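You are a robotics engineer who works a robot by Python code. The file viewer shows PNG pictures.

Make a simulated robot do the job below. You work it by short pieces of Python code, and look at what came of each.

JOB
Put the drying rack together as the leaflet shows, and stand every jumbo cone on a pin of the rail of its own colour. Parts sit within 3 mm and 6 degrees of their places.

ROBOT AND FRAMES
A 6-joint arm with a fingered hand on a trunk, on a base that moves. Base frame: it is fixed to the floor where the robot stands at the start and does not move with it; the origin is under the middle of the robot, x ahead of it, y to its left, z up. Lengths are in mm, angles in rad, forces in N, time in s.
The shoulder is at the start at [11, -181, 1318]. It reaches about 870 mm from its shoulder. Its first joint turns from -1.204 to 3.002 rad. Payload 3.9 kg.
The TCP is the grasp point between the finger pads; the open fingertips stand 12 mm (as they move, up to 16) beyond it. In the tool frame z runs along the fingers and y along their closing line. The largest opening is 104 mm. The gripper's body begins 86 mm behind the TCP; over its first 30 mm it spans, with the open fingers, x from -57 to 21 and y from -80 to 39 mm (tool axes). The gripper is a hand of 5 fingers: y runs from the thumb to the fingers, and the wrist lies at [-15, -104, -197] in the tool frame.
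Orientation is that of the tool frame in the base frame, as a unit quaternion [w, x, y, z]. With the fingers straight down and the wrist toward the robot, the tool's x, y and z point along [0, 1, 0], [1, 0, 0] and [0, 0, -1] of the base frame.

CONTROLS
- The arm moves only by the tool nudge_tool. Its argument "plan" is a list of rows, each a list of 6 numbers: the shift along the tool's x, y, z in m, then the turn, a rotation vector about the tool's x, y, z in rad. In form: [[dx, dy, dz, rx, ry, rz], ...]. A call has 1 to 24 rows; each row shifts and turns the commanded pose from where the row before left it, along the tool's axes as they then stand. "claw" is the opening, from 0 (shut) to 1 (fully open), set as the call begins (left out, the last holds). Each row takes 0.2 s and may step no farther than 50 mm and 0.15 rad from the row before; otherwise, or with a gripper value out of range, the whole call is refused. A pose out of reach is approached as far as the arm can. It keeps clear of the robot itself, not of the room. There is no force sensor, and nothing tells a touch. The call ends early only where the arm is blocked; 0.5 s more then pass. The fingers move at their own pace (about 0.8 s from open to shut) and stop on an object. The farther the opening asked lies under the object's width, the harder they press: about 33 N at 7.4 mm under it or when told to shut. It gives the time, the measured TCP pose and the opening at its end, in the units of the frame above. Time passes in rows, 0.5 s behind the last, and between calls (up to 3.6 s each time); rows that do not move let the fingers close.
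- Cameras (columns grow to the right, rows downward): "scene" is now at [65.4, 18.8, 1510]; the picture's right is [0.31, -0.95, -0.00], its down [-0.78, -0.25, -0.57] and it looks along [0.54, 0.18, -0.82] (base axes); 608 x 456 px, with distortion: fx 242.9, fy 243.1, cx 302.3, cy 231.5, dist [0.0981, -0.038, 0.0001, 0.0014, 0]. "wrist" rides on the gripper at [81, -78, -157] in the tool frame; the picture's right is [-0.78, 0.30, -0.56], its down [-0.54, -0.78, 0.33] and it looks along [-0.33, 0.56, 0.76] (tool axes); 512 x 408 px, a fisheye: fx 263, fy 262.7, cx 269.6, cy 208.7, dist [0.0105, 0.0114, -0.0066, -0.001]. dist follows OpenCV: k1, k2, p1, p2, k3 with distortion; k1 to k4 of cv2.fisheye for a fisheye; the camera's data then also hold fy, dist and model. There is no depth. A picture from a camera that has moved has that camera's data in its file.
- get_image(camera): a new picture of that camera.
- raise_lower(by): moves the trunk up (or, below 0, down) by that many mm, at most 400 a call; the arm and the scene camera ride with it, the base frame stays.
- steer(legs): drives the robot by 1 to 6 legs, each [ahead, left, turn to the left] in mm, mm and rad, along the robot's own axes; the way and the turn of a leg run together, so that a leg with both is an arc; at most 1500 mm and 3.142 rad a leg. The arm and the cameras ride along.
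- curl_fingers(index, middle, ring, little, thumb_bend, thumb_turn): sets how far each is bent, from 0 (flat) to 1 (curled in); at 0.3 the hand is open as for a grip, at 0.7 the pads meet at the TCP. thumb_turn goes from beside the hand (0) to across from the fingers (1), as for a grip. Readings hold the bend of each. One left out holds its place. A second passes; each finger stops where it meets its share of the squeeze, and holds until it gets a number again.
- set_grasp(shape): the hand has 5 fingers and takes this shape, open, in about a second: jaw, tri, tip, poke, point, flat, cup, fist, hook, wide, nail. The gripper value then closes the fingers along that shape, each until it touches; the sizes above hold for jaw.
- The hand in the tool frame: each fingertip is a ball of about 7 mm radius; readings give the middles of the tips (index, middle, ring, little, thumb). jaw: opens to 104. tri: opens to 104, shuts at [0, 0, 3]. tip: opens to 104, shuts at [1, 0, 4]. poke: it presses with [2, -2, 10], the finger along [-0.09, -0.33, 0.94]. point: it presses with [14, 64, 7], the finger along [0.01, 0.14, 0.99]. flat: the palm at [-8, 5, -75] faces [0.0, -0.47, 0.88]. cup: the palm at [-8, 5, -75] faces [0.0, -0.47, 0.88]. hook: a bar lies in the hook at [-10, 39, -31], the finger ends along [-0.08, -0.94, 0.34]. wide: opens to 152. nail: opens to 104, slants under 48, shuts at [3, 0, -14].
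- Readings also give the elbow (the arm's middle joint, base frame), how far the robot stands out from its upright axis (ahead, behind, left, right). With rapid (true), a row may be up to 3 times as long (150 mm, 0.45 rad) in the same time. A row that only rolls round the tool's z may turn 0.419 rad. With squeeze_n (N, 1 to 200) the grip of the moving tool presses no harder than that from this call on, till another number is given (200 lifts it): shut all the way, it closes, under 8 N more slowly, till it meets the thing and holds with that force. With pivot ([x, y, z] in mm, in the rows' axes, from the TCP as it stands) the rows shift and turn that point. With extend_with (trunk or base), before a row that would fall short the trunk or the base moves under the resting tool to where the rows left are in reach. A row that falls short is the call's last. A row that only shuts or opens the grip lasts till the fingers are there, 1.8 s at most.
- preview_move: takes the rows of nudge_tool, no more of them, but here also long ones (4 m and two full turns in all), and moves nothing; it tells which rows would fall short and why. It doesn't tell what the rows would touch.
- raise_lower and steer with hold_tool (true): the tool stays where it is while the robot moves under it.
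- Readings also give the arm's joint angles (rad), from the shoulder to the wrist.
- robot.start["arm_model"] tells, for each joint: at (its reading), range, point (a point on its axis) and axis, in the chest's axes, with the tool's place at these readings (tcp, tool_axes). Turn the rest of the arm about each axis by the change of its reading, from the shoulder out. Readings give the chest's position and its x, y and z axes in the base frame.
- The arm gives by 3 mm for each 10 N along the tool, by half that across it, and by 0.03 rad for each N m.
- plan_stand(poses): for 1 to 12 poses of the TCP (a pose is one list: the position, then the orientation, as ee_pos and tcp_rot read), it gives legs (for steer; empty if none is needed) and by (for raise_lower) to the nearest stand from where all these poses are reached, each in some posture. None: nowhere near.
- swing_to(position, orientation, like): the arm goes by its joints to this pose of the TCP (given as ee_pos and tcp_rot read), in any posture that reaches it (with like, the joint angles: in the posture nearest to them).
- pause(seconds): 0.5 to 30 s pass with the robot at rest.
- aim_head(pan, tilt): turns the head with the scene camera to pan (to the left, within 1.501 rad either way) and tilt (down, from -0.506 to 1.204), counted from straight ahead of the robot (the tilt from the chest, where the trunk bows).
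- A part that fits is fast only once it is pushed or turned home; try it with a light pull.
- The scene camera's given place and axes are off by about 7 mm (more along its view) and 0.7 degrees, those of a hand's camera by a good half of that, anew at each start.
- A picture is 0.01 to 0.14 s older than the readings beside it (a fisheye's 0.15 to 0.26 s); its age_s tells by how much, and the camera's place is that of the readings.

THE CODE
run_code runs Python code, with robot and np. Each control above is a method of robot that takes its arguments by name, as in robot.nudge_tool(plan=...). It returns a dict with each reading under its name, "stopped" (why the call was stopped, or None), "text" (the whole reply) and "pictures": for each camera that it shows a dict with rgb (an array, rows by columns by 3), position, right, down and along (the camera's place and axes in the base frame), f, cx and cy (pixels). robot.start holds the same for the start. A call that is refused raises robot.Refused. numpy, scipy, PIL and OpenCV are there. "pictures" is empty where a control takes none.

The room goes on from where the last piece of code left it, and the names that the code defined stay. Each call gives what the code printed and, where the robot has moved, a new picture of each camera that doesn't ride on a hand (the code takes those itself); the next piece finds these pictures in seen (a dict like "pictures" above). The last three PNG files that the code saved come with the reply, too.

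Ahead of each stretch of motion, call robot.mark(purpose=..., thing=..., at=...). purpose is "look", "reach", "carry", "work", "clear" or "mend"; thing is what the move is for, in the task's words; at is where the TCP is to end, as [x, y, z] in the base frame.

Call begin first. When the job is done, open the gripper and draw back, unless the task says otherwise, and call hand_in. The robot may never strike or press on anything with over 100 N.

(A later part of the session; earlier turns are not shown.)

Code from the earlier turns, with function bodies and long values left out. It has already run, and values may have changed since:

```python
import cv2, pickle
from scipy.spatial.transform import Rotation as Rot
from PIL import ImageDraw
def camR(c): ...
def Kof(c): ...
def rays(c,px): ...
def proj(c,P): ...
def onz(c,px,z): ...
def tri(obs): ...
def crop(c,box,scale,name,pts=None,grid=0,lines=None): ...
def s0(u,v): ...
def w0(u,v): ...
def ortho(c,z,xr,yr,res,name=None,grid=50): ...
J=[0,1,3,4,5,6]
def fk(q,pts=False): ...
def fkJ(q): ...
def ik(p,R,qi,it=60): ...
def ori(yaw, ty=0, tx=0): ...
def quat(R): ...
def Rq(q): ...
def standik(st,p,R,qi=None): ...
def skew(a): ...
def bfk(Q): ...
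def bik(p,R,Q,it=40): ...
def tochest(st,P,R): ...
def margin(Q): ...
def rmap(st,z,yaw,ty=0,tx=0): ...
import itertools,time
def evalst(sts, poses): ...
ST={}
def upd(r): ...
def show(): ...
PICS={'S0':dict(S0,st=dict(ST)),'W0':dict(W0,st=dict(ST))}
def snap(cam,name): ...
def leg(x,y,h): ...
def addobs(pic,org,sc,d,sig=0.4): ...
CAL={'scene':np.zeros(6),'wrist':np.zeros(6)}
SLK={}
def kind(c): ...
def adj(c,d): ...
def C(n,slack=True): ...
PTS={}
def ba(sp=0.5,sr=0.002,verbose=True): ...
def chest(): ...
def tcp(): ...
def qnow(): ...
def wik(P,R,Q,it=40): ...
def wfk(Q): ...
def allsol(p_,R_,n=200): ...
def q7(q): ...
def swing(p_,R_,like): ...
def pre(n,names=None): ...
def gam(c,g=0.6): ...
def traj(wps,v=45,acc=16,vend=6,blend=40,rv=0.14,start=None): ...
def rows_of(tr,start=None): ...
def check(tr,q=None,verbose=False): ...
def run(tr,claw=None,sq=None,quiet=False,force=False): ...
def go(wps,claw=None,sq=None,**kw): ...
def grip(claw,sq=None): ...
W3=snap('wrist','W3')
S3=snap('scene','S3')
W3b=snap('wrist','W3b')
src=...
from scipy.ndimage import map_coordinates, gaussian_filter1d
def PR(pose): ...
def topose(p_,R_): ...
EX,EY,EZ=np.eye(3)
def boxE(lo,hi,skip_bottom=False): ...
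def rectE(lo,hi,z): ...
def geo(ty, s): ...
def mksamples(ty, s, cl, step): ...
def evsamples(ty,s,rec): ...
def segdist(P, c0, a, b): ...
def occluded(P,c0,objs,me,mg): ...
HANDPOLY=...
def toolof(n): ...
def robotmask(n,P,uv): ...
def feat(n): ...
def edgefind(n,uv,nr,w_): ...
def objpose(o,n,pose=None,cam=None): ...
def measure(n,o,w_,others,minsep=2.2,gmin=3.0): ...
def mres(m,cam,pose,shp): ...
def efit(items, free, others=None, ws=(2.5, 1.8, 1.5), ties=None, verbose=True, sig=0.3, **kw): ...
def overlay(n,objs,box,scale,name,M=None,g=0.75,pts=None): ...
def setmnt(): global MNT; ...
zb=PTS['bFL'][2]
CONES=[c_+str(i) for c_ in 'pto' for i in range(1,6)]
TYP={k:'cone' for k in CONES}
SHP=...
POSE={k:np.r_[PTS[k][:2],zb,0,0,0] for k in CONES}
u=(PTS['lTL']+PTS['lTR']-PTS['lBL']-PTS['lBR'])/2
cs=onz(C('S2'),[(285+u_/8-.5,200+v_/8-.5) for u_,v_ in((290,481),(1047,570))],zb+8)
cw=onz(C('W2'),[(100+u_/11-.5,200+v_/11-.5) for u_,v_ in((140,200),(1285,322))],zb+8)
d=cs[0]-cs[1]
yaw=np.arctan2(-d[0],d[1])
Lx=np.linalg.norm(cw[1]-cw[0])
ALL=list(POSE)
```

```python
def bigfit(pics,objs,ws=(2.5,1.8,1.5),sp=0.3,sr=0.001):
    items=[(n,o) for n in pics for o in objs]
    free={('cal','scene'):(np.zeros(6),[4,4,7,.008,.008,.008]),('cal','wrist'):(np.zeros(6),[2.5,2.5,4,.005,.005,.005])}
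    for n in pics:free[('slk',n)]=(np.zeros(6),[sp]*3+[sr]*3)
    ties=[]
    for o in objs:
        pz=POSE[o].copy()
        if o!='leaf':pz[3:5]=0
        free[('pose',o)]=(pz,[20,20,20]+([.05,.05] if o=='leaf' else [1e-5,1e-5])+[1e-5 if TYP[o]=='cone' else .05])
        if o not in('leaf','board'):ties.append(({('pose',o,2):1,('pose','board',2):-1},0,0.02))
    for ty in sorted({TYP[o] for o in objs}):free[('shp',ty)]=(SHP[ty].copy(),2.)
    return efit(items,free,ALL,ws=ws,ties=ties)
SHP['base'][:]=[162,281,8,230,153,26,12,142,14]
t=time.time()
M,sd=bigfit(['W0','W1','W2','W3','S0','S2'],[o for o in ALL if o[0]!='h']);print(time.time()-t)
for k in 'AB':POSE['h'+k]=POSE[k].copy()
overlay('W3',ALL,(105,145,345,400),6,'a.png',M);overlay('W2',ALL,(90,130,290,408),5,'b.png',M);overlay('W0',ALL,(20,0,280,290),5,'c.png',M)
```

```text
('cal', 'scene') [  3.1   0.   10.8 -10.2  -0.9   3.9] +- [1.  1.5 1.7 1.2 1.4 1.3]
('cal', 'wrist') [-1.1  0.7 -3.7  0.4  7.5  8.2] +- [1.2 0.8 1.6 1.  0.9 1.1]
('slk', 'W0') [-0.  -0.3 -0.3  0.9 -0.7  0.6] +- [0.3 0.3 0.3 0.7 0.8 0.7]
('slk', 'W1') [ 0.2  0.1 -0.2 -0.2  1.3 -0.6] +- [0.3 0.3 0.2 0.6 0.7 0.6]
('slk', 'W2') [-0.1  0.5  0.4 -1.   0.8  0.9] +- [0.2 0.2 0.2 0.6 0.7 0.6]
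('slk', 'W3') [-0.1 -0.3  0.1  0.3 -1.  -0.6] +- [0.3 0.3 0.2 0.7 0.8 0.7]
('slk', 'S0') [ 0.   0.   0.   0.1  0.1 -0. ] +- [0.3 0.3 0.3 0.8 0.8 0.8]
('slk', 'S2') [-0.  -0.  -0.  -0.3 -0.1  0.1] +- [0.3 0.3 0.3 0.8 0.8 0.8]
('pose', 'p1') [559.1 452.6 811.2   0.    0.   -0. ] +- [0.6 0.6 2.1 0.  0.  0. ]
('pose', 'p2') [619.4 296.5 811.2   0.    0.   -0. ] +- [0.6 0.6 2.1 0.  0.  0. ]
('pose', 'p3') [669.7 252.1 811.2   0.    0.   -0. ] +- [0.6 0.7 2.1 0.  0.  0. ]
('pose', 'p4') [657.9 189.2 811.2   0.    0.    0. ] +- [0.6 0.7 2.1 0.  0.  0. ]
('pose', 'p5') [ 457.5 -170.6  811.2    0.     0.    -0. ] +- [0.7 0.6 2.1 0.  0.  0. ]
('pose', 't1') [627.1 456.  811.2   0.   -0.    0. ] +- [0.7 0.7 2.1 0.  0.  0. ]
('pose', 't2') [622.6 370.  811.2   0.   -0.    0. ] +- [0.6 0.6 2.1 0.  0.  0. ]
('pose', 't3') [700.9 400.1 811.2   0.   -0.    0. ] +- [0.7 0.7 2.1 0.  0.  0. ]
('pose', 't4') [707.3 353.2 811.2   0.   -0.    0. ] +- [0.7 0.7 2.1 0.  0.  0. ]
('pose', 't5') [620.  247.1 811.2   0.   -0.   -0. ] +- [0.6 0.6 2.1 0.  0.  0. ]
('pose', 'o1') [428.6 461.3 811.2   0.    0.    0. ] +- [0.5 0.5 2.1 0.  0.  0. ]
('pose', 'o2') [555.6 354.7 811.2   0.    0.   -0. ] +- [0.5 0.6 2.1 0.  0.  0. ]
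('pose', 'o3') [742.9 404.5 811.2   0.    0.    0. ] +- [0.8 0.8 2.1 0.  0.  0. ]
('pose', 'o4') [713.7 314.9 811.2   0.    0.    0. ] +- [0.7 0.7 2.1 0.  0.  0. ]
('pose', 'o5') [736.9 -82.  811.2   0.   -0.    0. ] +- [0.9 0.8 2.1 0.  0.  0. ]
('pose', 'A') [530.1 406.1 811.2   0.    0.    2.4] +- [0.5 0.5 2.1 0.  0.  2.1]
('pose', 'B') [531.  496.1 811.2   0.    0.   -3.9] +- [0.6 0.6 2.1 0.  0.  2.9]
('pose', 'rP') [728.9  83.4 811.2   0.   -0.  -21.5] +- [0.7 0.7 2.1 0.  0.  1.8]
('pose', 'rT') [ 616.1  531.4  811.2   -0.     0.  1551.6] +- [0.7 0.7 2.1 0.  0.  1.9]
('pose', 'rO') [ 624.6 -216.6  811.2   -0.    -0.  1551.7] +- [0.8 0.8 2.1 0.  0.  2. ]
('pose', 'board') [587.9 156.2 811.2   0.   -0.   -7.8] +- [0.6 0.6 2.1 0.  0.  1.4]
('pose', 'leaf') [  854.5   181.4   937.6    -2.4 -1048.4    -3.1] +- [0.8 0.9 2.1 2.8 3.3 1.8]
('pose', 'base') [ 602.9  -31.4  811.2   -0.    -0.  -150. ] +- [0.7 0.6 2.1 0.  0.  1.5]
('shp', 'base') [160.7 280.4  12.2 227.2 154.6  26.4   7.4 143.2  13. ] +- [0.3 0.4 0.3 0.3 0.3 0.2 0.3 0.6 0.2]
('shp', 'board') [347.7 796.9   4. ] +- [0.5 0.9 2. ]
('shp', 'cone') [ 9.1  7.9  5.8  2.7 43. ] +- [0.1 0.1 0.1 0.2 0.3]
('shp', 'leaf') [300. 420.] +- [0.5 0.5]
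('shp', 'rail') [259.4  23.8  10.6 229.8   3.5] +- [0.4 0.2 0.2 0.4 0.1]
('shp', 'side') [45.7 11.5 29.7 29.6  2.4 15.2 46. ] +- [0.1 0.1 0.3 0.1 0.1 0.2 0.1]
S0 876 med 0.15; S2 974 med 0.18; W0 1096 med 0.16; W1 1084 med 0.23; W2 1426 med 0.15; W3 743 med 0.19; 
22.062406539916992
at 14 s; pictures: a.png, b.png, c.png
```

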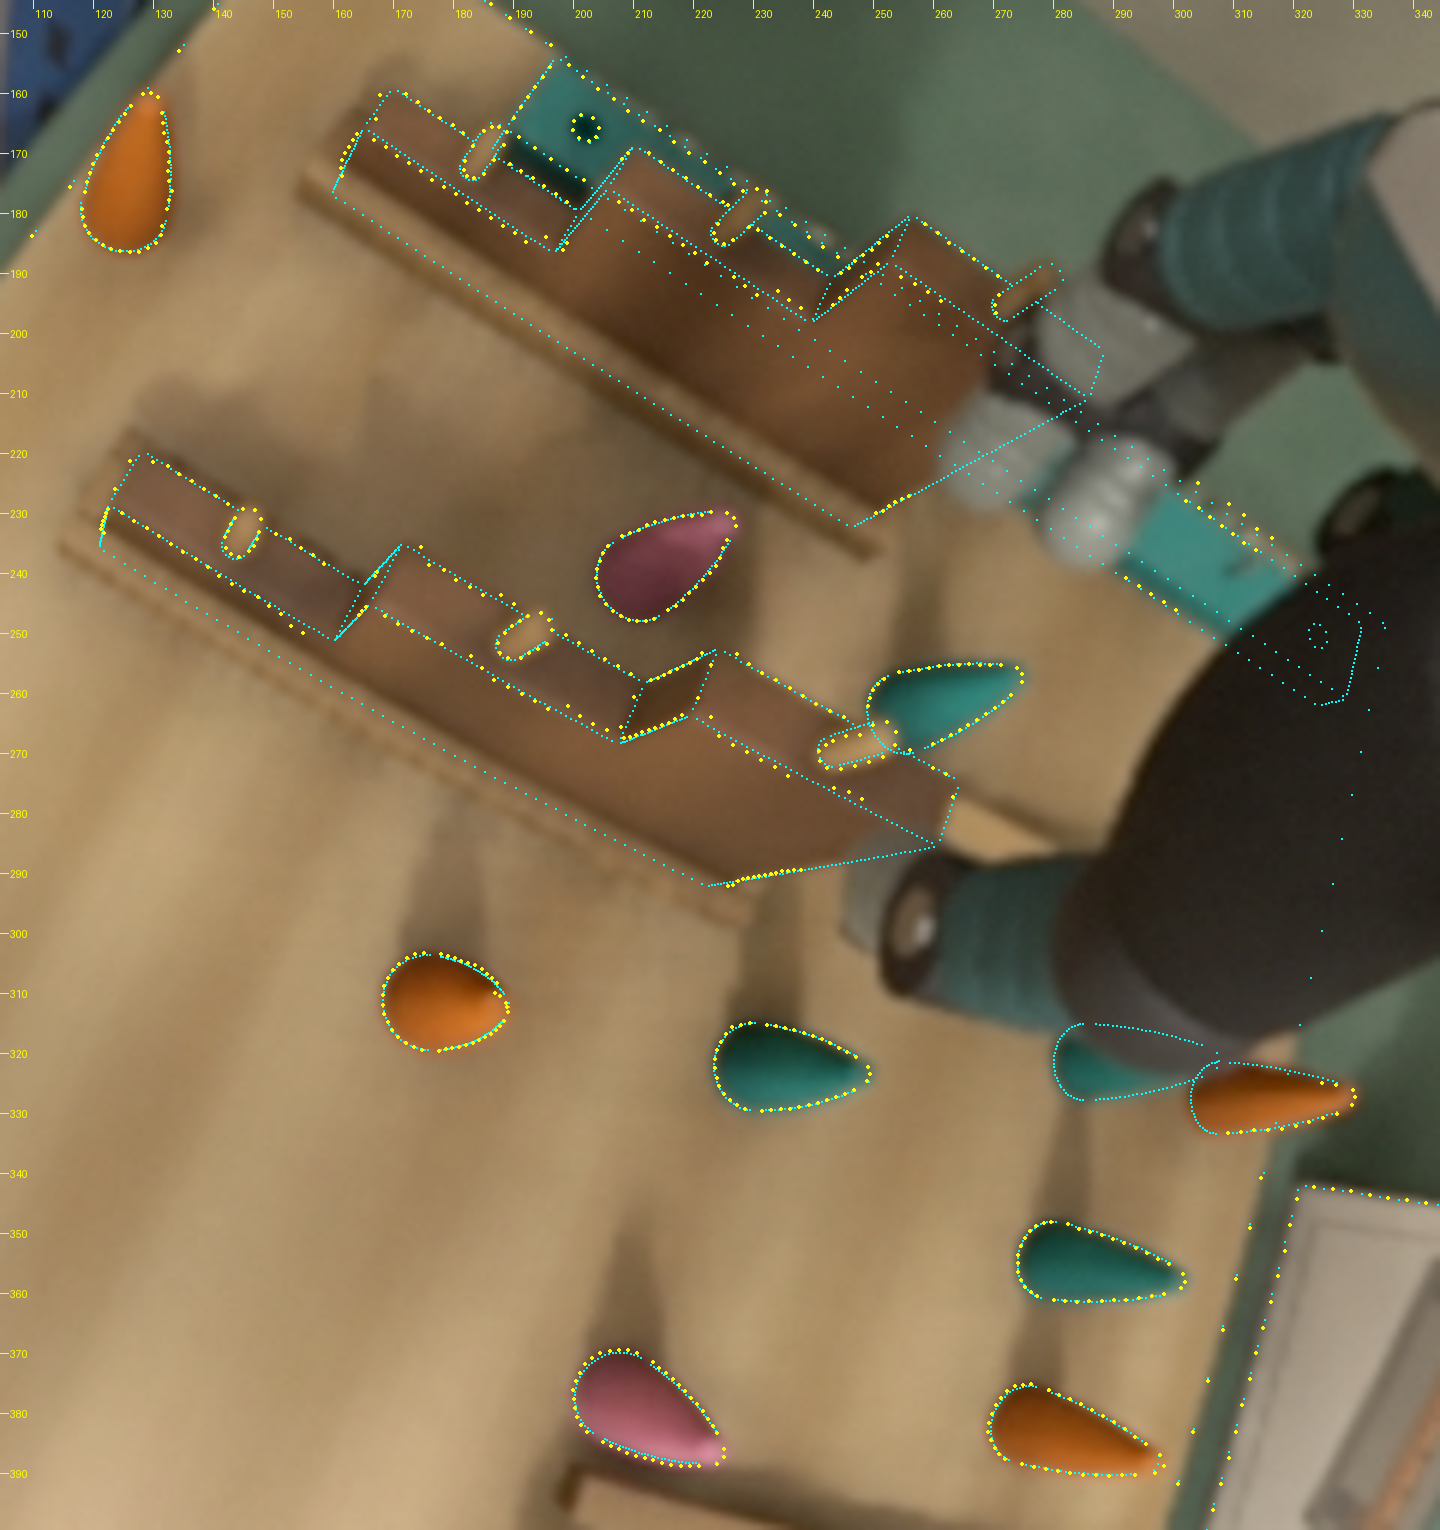

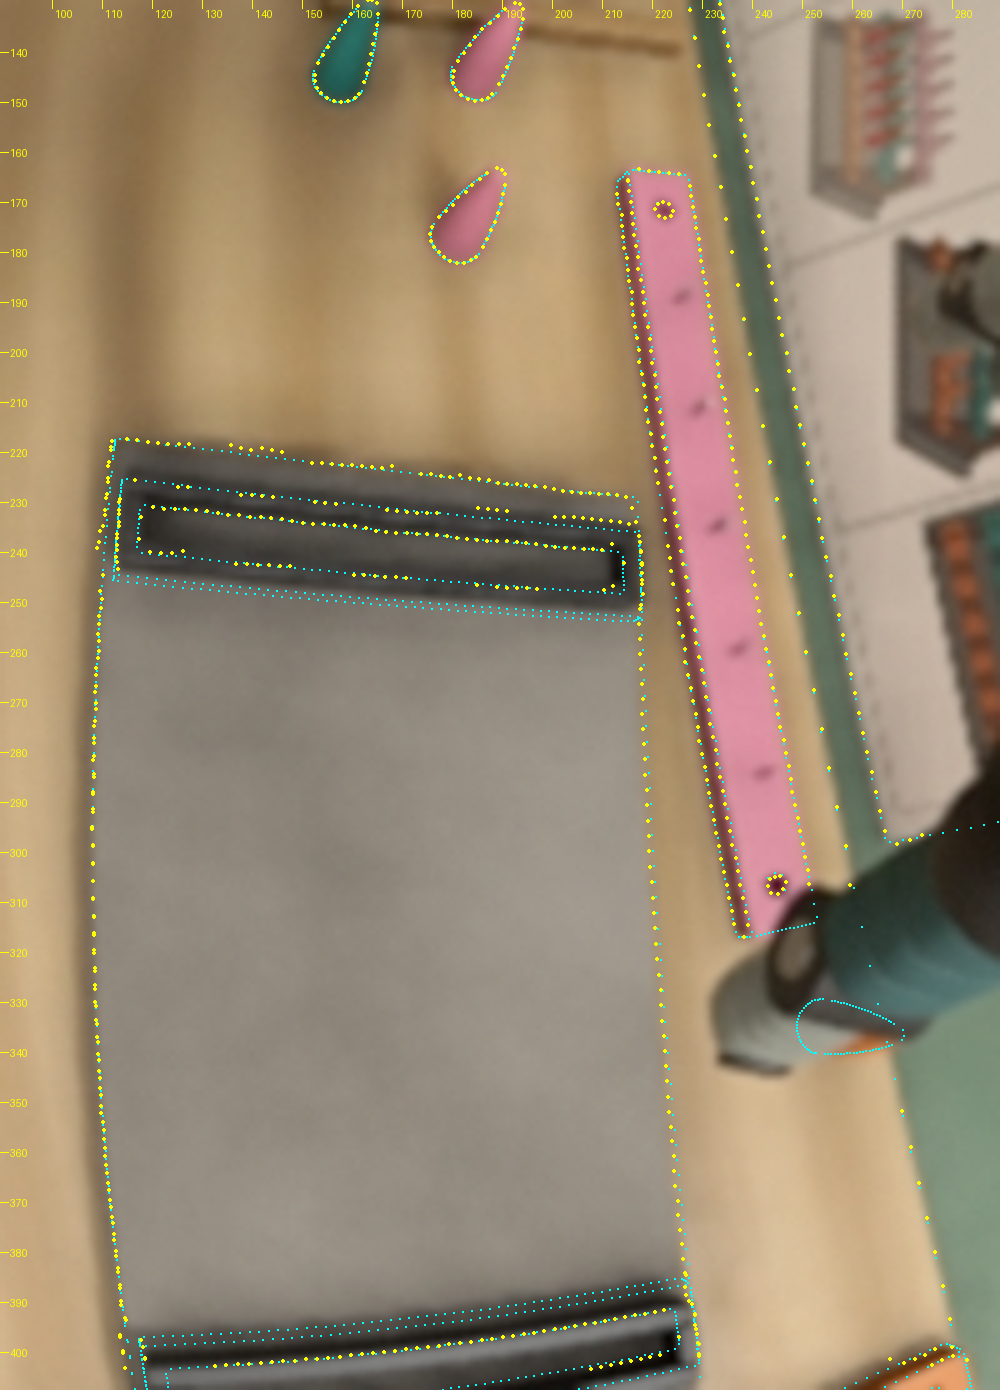

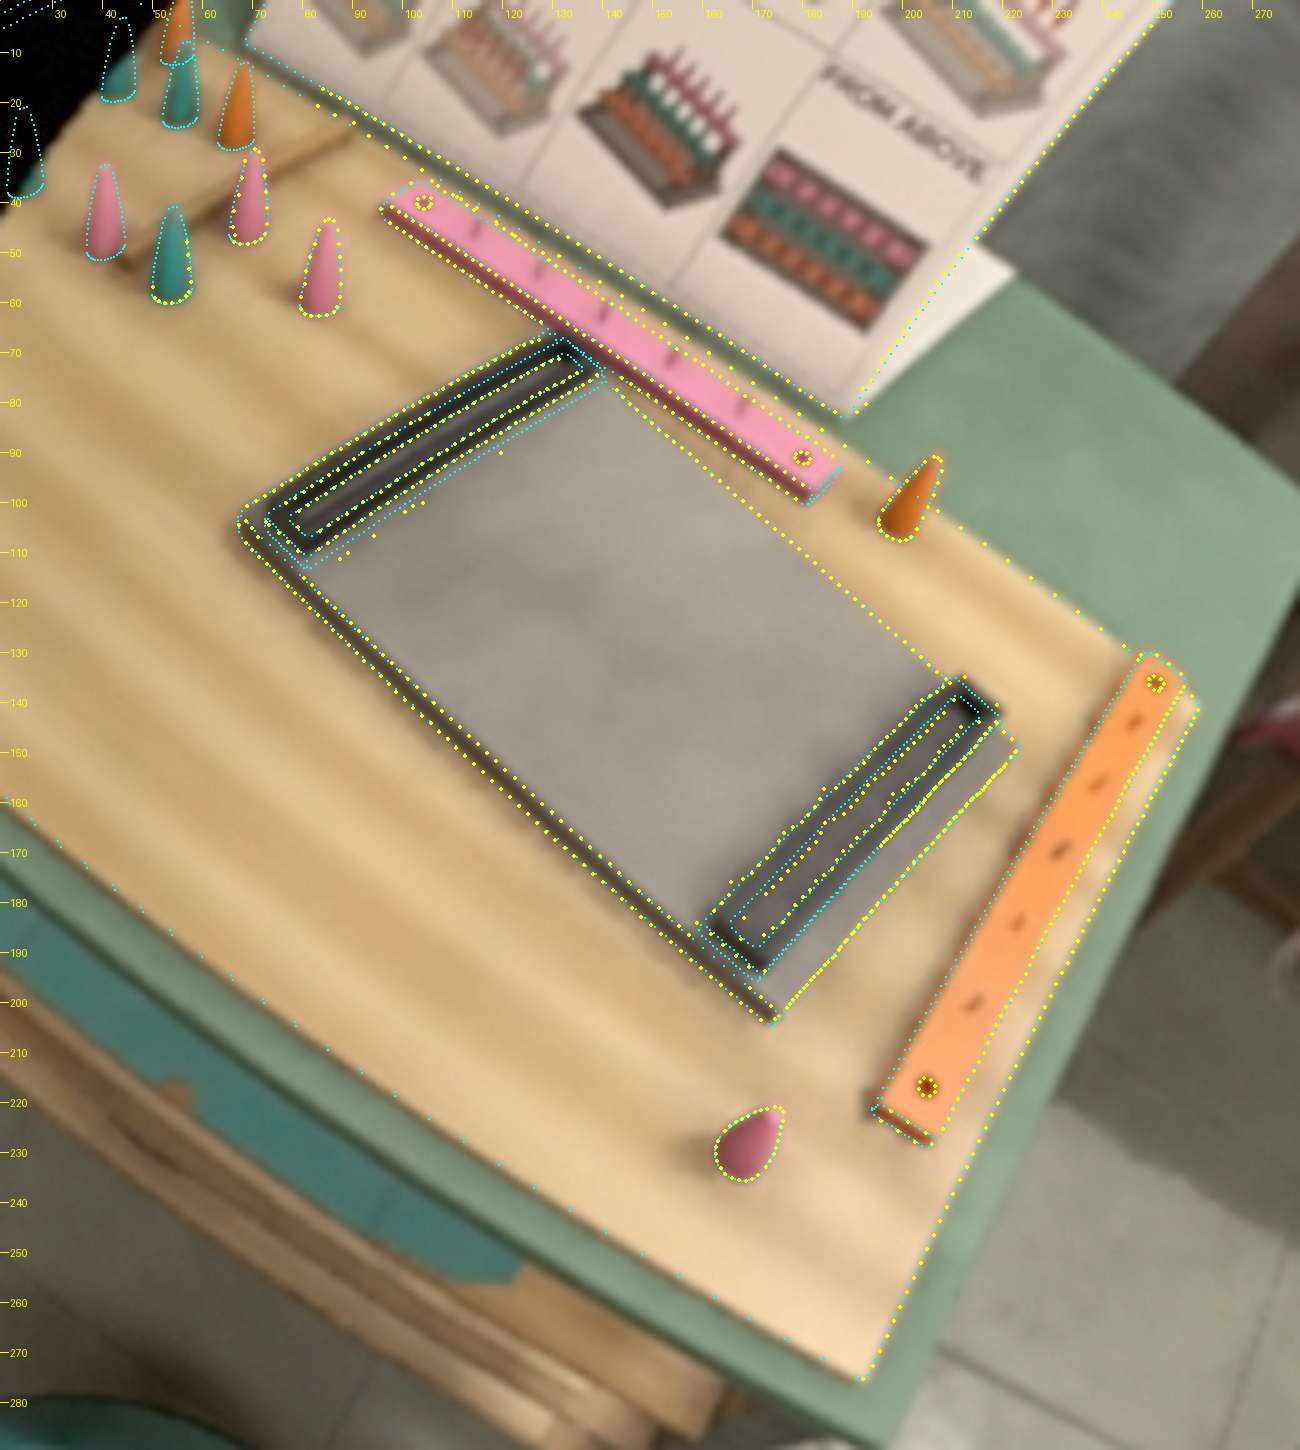

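```python
def tipcirc(n,r_=7):
    c=C(n);t,R_=toolof(n);L=[]
    for f_ in np.array(c['st']['fingertips']):
        P=t+R_@f_;v=P-c['position'];v/=np.linalg.norm(v);a=np.cross(v,[0,0,1.]);a/=np.linalg.norm(a);b=np.cross(v,a);th=np.linspace(0,2*np.pi,25)
        L.append(proj(c,P+r_*(np.outer(np.cos(th),a)+np.outer(np.sin(th),b))))
    return L
robot.mark(purpose='reach',thing='first side',at=[569,406,887])
go([([569,406.1,887],ori(90))],v=25,acc=10,vend=4)
W4=snap('wrist','W4')
r=grip(0,sq=25)
W5=snap('wrist','W5')
crop(gam(C('W4'),0.75),(100,150,340,340),6,'a.png',lines=tipcirc('W4'))
overlay('W5',['A','B','o2','p1','t1','t2'],(70,150,340,370),5.5,'b.png')
```

```text
t 15.2 rows 5 cmd [569.  406.1 887. ] d [ 0.6  1.  -0.1] dr [-2.  4. -2.] w 43.6 m 0.26
t 17.1 w 7.3 tips [[7.6, 9.2, 3.2], [-9.4, 9.6, 3.0], [-24.6, -6.7, -58.0], [-35.5, -8.1, -63.7], [-0.4, -12.1, 2.5]] d [ 0.6  1.1 -0.4]
at 17 s; pictures: scene, a.png, b.png
```

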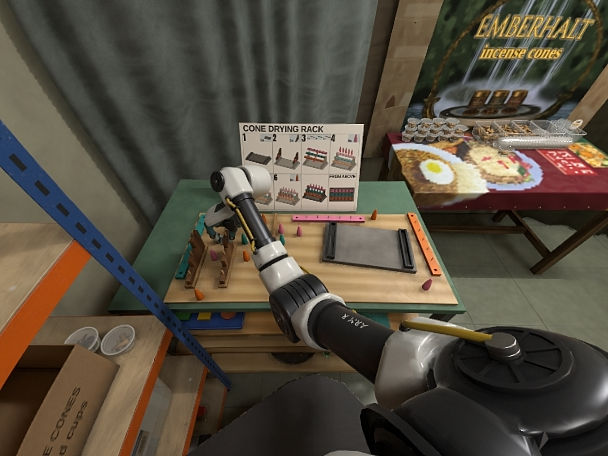

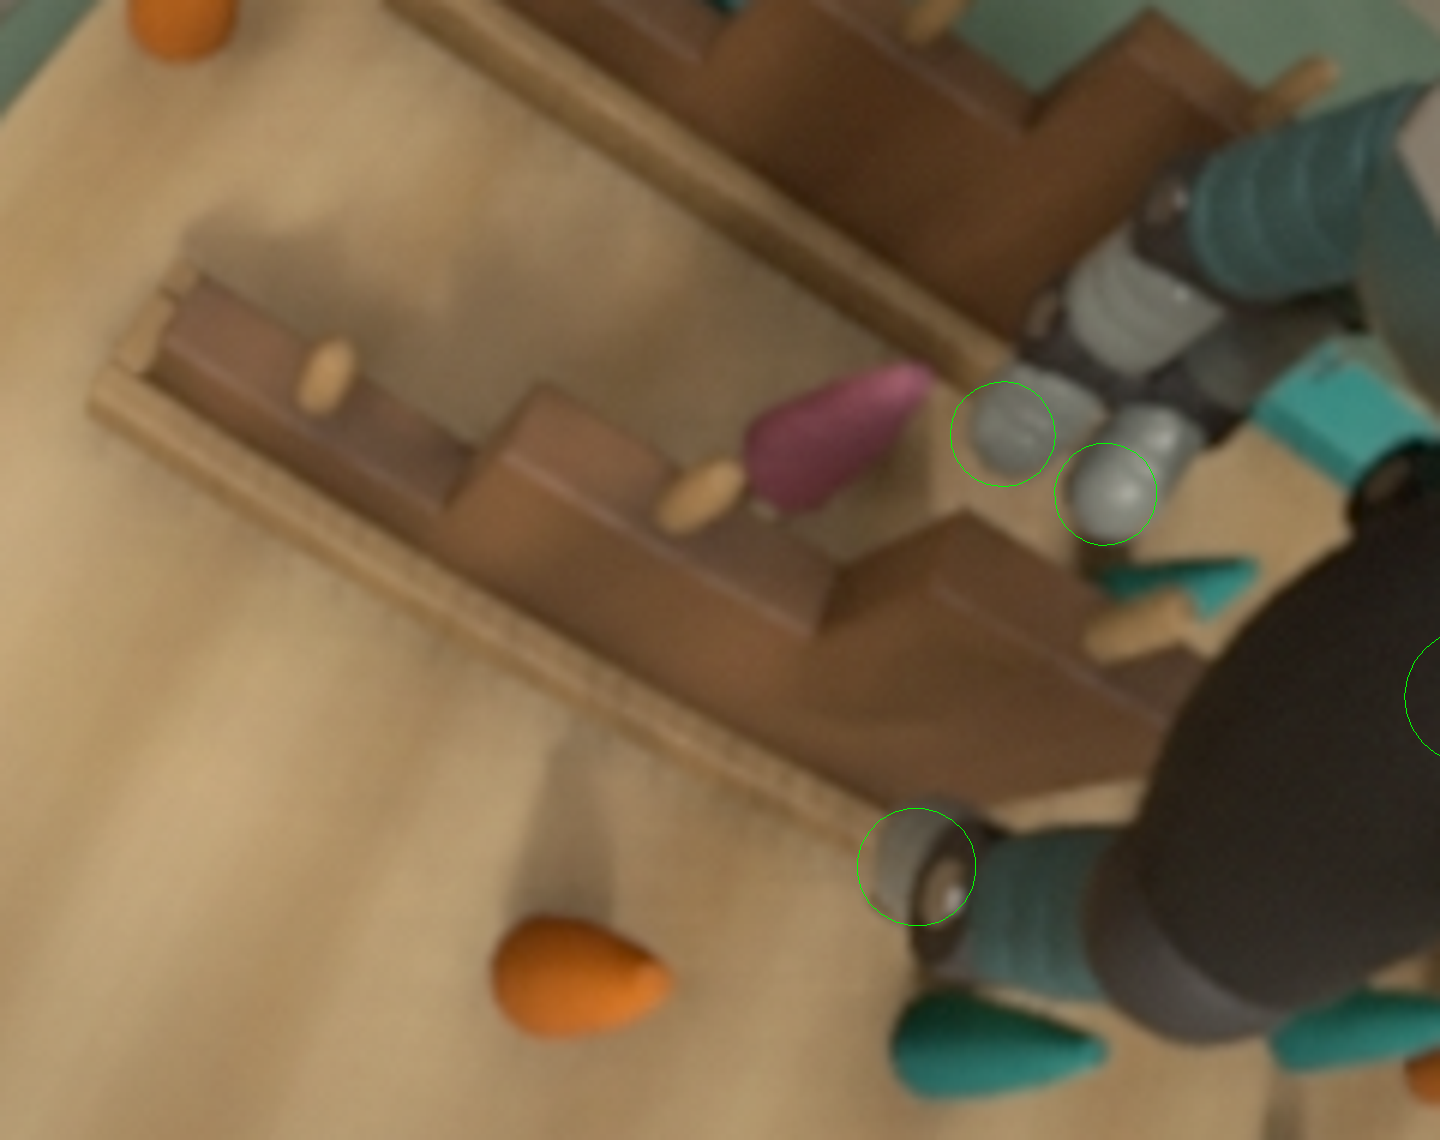

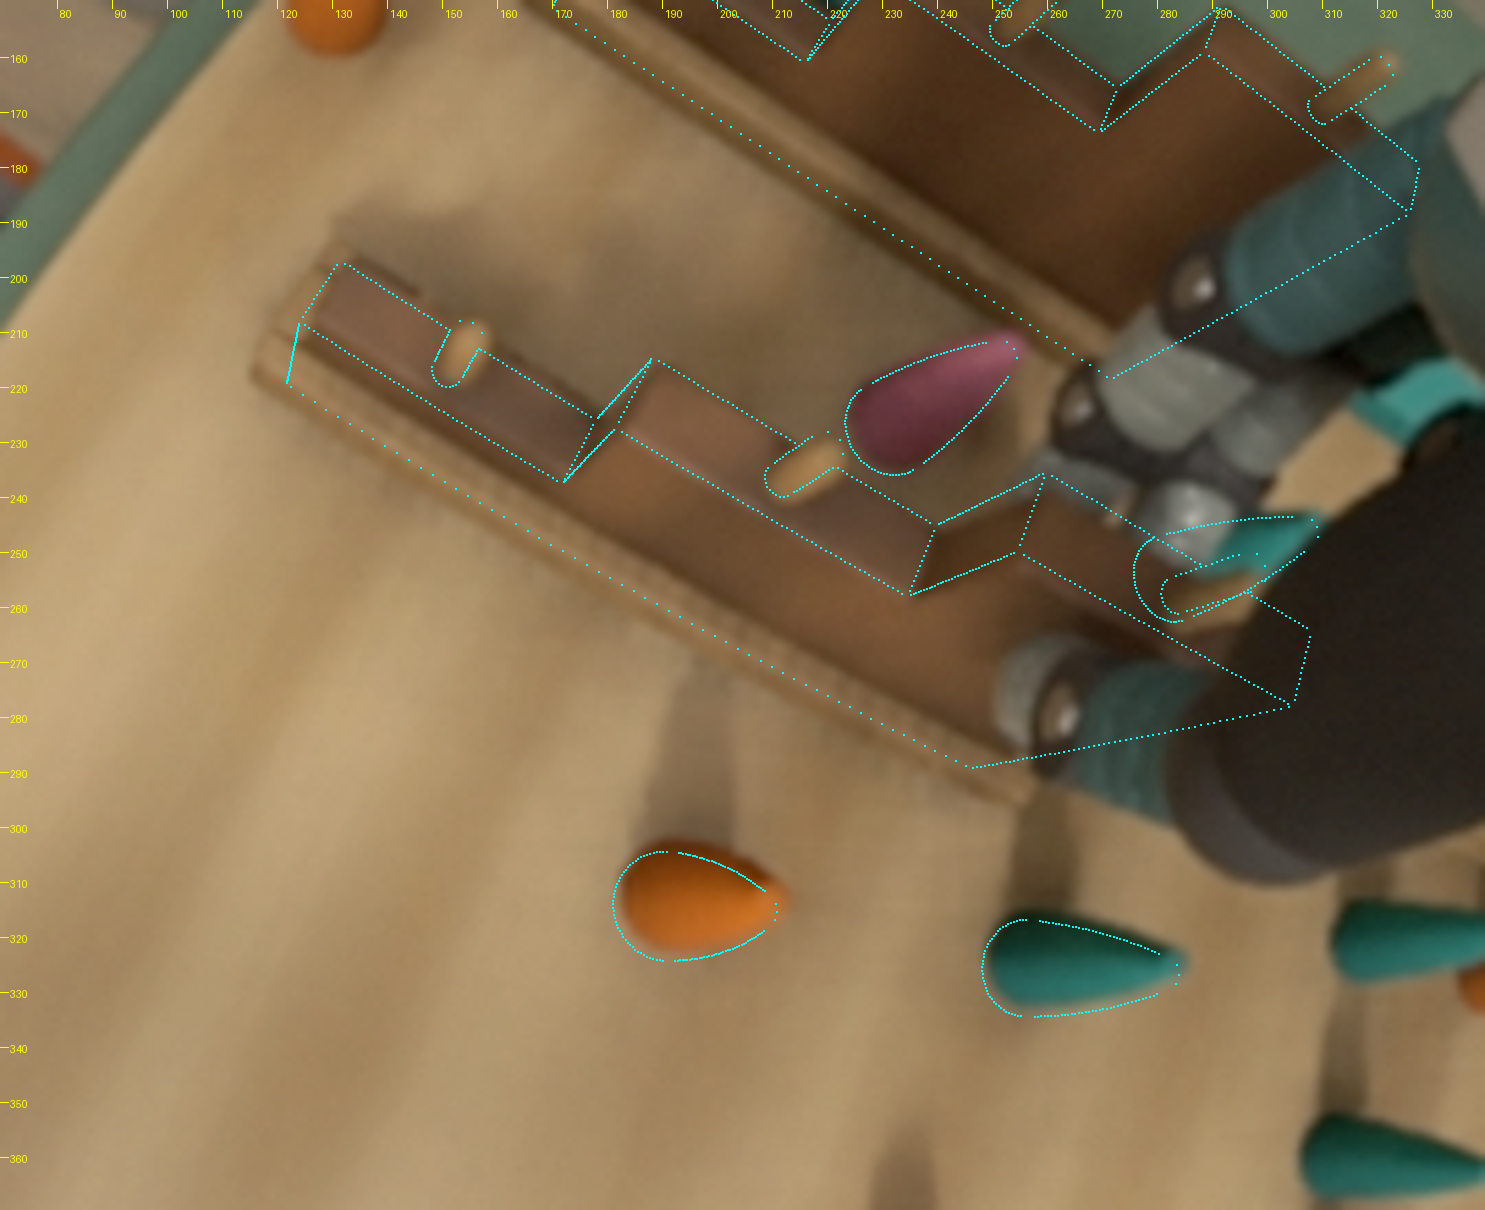

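```python
LOC={'W0','W1','W2','W3'}
def setmt(v=True):
    global MT
    ps=[];rs=[]
    for n in sorted(LOC):
        c=C(n);Rt=Rq(c['st']['tcp_rot']);ps.append((c['position']-np.array(c['st']['ee_pos']))@Rt);rs.append(Rt.T@camR(c))
    Rm=Rot.from_matrix(rs).mean();MT=(np.mean(ps,0),Rm.as_matrix())
    if v:print('MT',MT[0].round(2),np.std(ps,0).round(2),((Rot.from_matrix(rs)*Rm.inv()).as_rotvec().std(0)*1e3).round(1),len(ps))
def toolof(n):
    c=C(n)
    if kind(c)=='wrist':
        R_=camR(c)@MT[1].T;return c['position']-R_@MT[0],R_
    return np.array(c['st']['ee_pos'],float),Rq(c['st']['tcp_rot'])
setmt()
def locate(n,objs,others=None,verbose=True,ws=(4,2.5,1.5)):
    M,sd=efit([(n,o) for o in objs],{('slk',n):(np.zeros(6),[1.]*3+[.004]*3)},others or ALL,ws=ws,verbose=verbose)
    if kind(PICS[n])=='wrist':LOC.add(n)
    return M
STAT=[o for o in ALL if o[0]!='h']
locate('W4',STAT);locate('W5',[o for o in STAT if o!='A'])
setmt()
for n in('W3','W4','W5'):
    t,R_=toolof(n);print(n,t.round(1),PICS[n]['st']['ee_pos'],(Rot.from_matrix(R_@ori(90).T).as_rotvec()*1e3).round(1))
A0=POSE['A'].copy()
M,sd=efit([('W5','A')],{('pose','A'):(A0,[3,3,1,.05,.02,.03])},ALL,ws=(4,2.5,1.5))
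overlay('W5',['A','B','o2','p1','t1','t2'],(70,150,340,370),5.5,'b.png',M)
```

```text
MT [  83.56  -80.23 -158.97] [0.85 0.52 0.85] [1.3 0.8 1.4] 4
('slk', 'W4') [-0.3  0.6 -2.  -0.5  0.3 -1.9] +- [0.2 0.1 0.1 0.5 0.7 0.3]
W4 751 med 0.24; 
('slk', 'W5') [-1.2  1.  -2.2  0.1  1.  -2.2] +- [0.3 0.2 0.1 0.9 1.  0.3]
W5 555 med 0.21; 
MT [  83.3   -80.38 -159.16] [0.83 0.51 0.75] [1.5 1.3 1.4] 6
W3 [568.8 406.1 951. ] [568.6, 406.1, 951.5] [-3.5  3.4 -1.6]
W4 [570.8 406.7 887.4] [569.6, 407.1, 886.9] [-3.8  3.5 -3.4]
W5 [570.1 406.3 886.8] [569.6, 407.2, 886.6] [-3.   3.8 -2.8]
('pose', 'A') [529.7 405.  812.9  14.9  15.6   4.5] +- [0.2 0.2 0.6 5.3 5.2 2.3]
W5 171 med 0.43;
at 17 s; pictures: b.png
```

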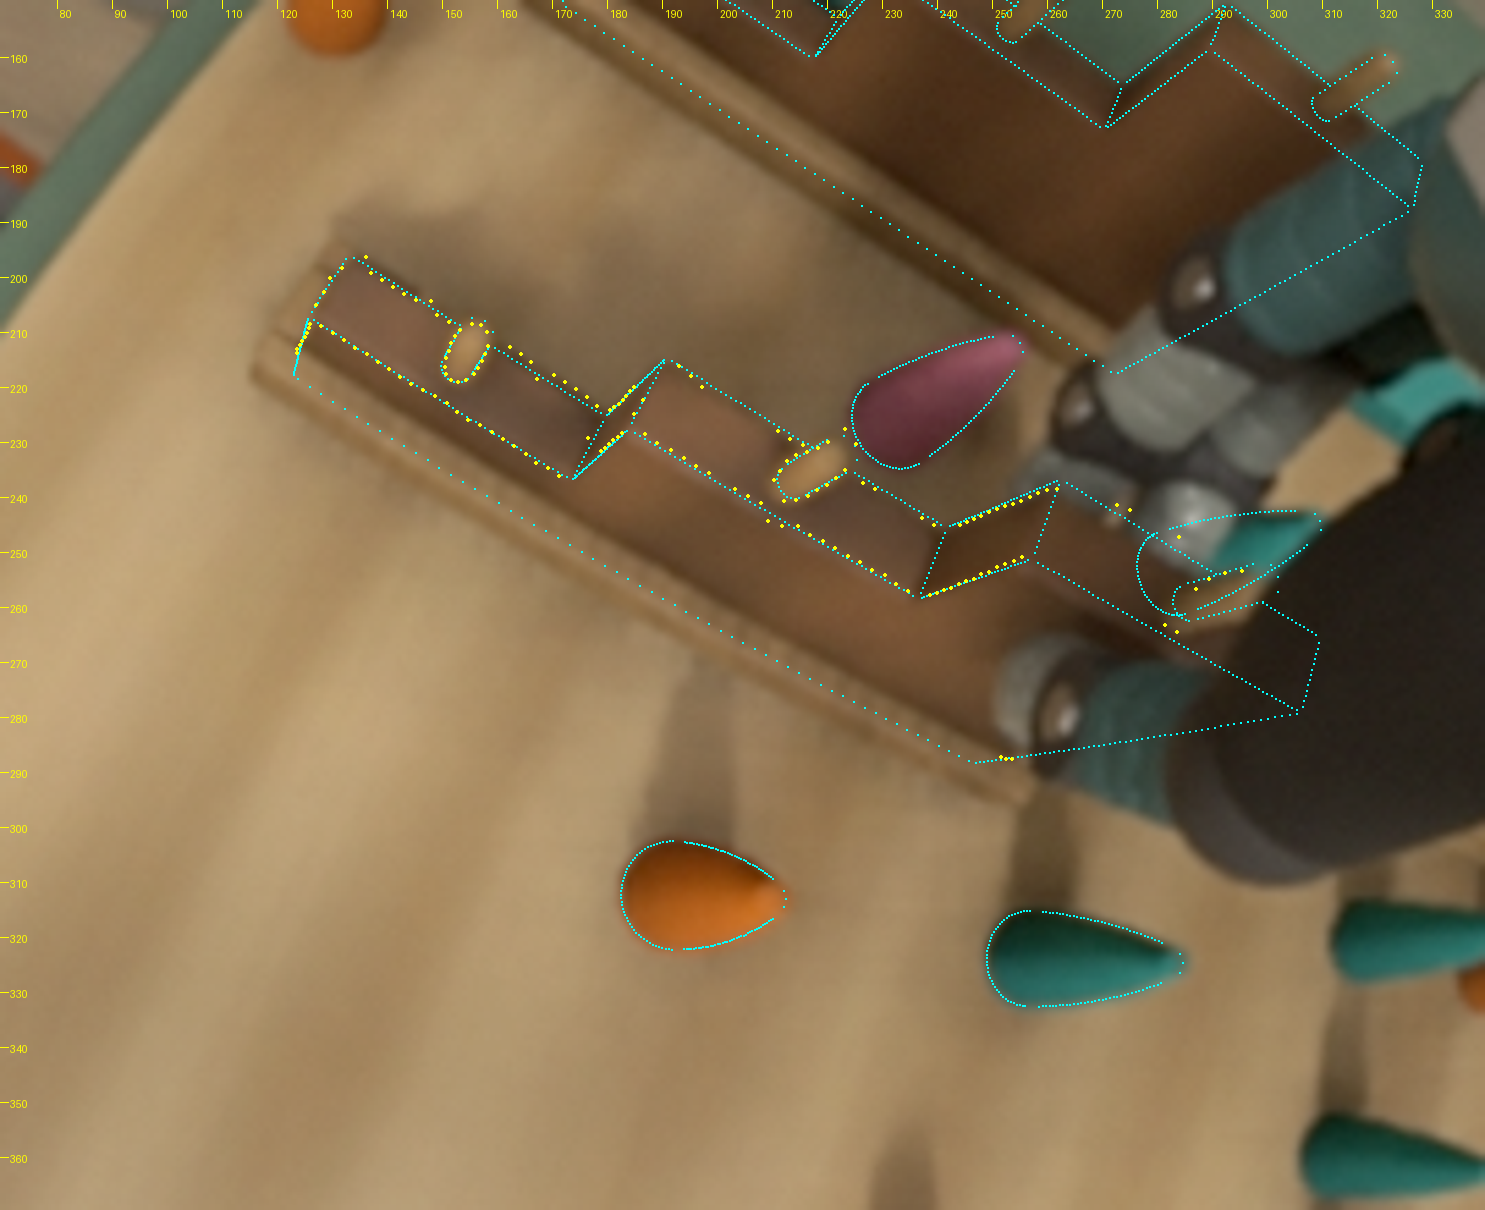

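```python
HELD={}
def sethold(o,n):
    t,R_=toolof(n);p_,Ro=PR(POSE[o]);HELD.clear();HELD.update(o=o,p=(p_-t)@R_,R=R_.T@Ro)
def heldpose(t,R_): return topose(t+R_@HELD['p'],R_@HELD['R'])
def tool_for(p_,Ro):
    R_=Ro@HELD['R'].T;return np.array(p_)-R_@HELD['p'],R_
def onbase(x,y,z):
    t,R_=PR(POSE['base']);return t+R_@np.array([x,y,z],float),R_
POSE['A']=A0+np.array([0,-1,0,0,0,0]);sethold('A','W5');print(HELD)
pT,RT=tool_for(*onbase(0,-115,20+30));print(pT)
RT=ori(90+np.degrees(POSE['base'][5]))
tr=traj([([569,406.1,905],None),([569,402,972],None),([615,-60,972],RT),(pT,RT)],v=45,acc=10,blend=35);print(check(tr),len(tr))
robot.mark(purpose='carry',thing='first side',at=[float(v) for v in pT-[0,0,40]])
run(tr)
W6=snap('wrist','W6');S6=snap('scene','S6')
POSE['A']=heldpose(*toolof('W6'))
overlay('W6',['A','base','rO','p5'],(60,120,360,400),5,'a.png');crop(gam(W6,.7),(60,120,360,400),5,'b.png')
```

```text
{'o': 'A', 'p': array([39.672, -1.115, 75.756]), 'R': array([[-1.   ,  0.005,  0.004],
       [ 0.005,  1.   , -0.003],
       [-0.004, -0.003, -1.   ]])}
[ 625.396 -149.972  936.818]
{'margin': 0.14, 'err': 0.0, 'step': 0.17, 'elbowz': 1007, 'q': array([ 0.23,  1.29,  1.09,  1.87, -1.48, -1.36])} 19
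t 22.3 rows 19 cmd [ 625.4 -150.   936.8] d [ 0.1 -1.  -0.4] dr [-2.  4.  2.] w 3.4 m 0.14
at 22 s; pictures: scene, a.png, b.png
```

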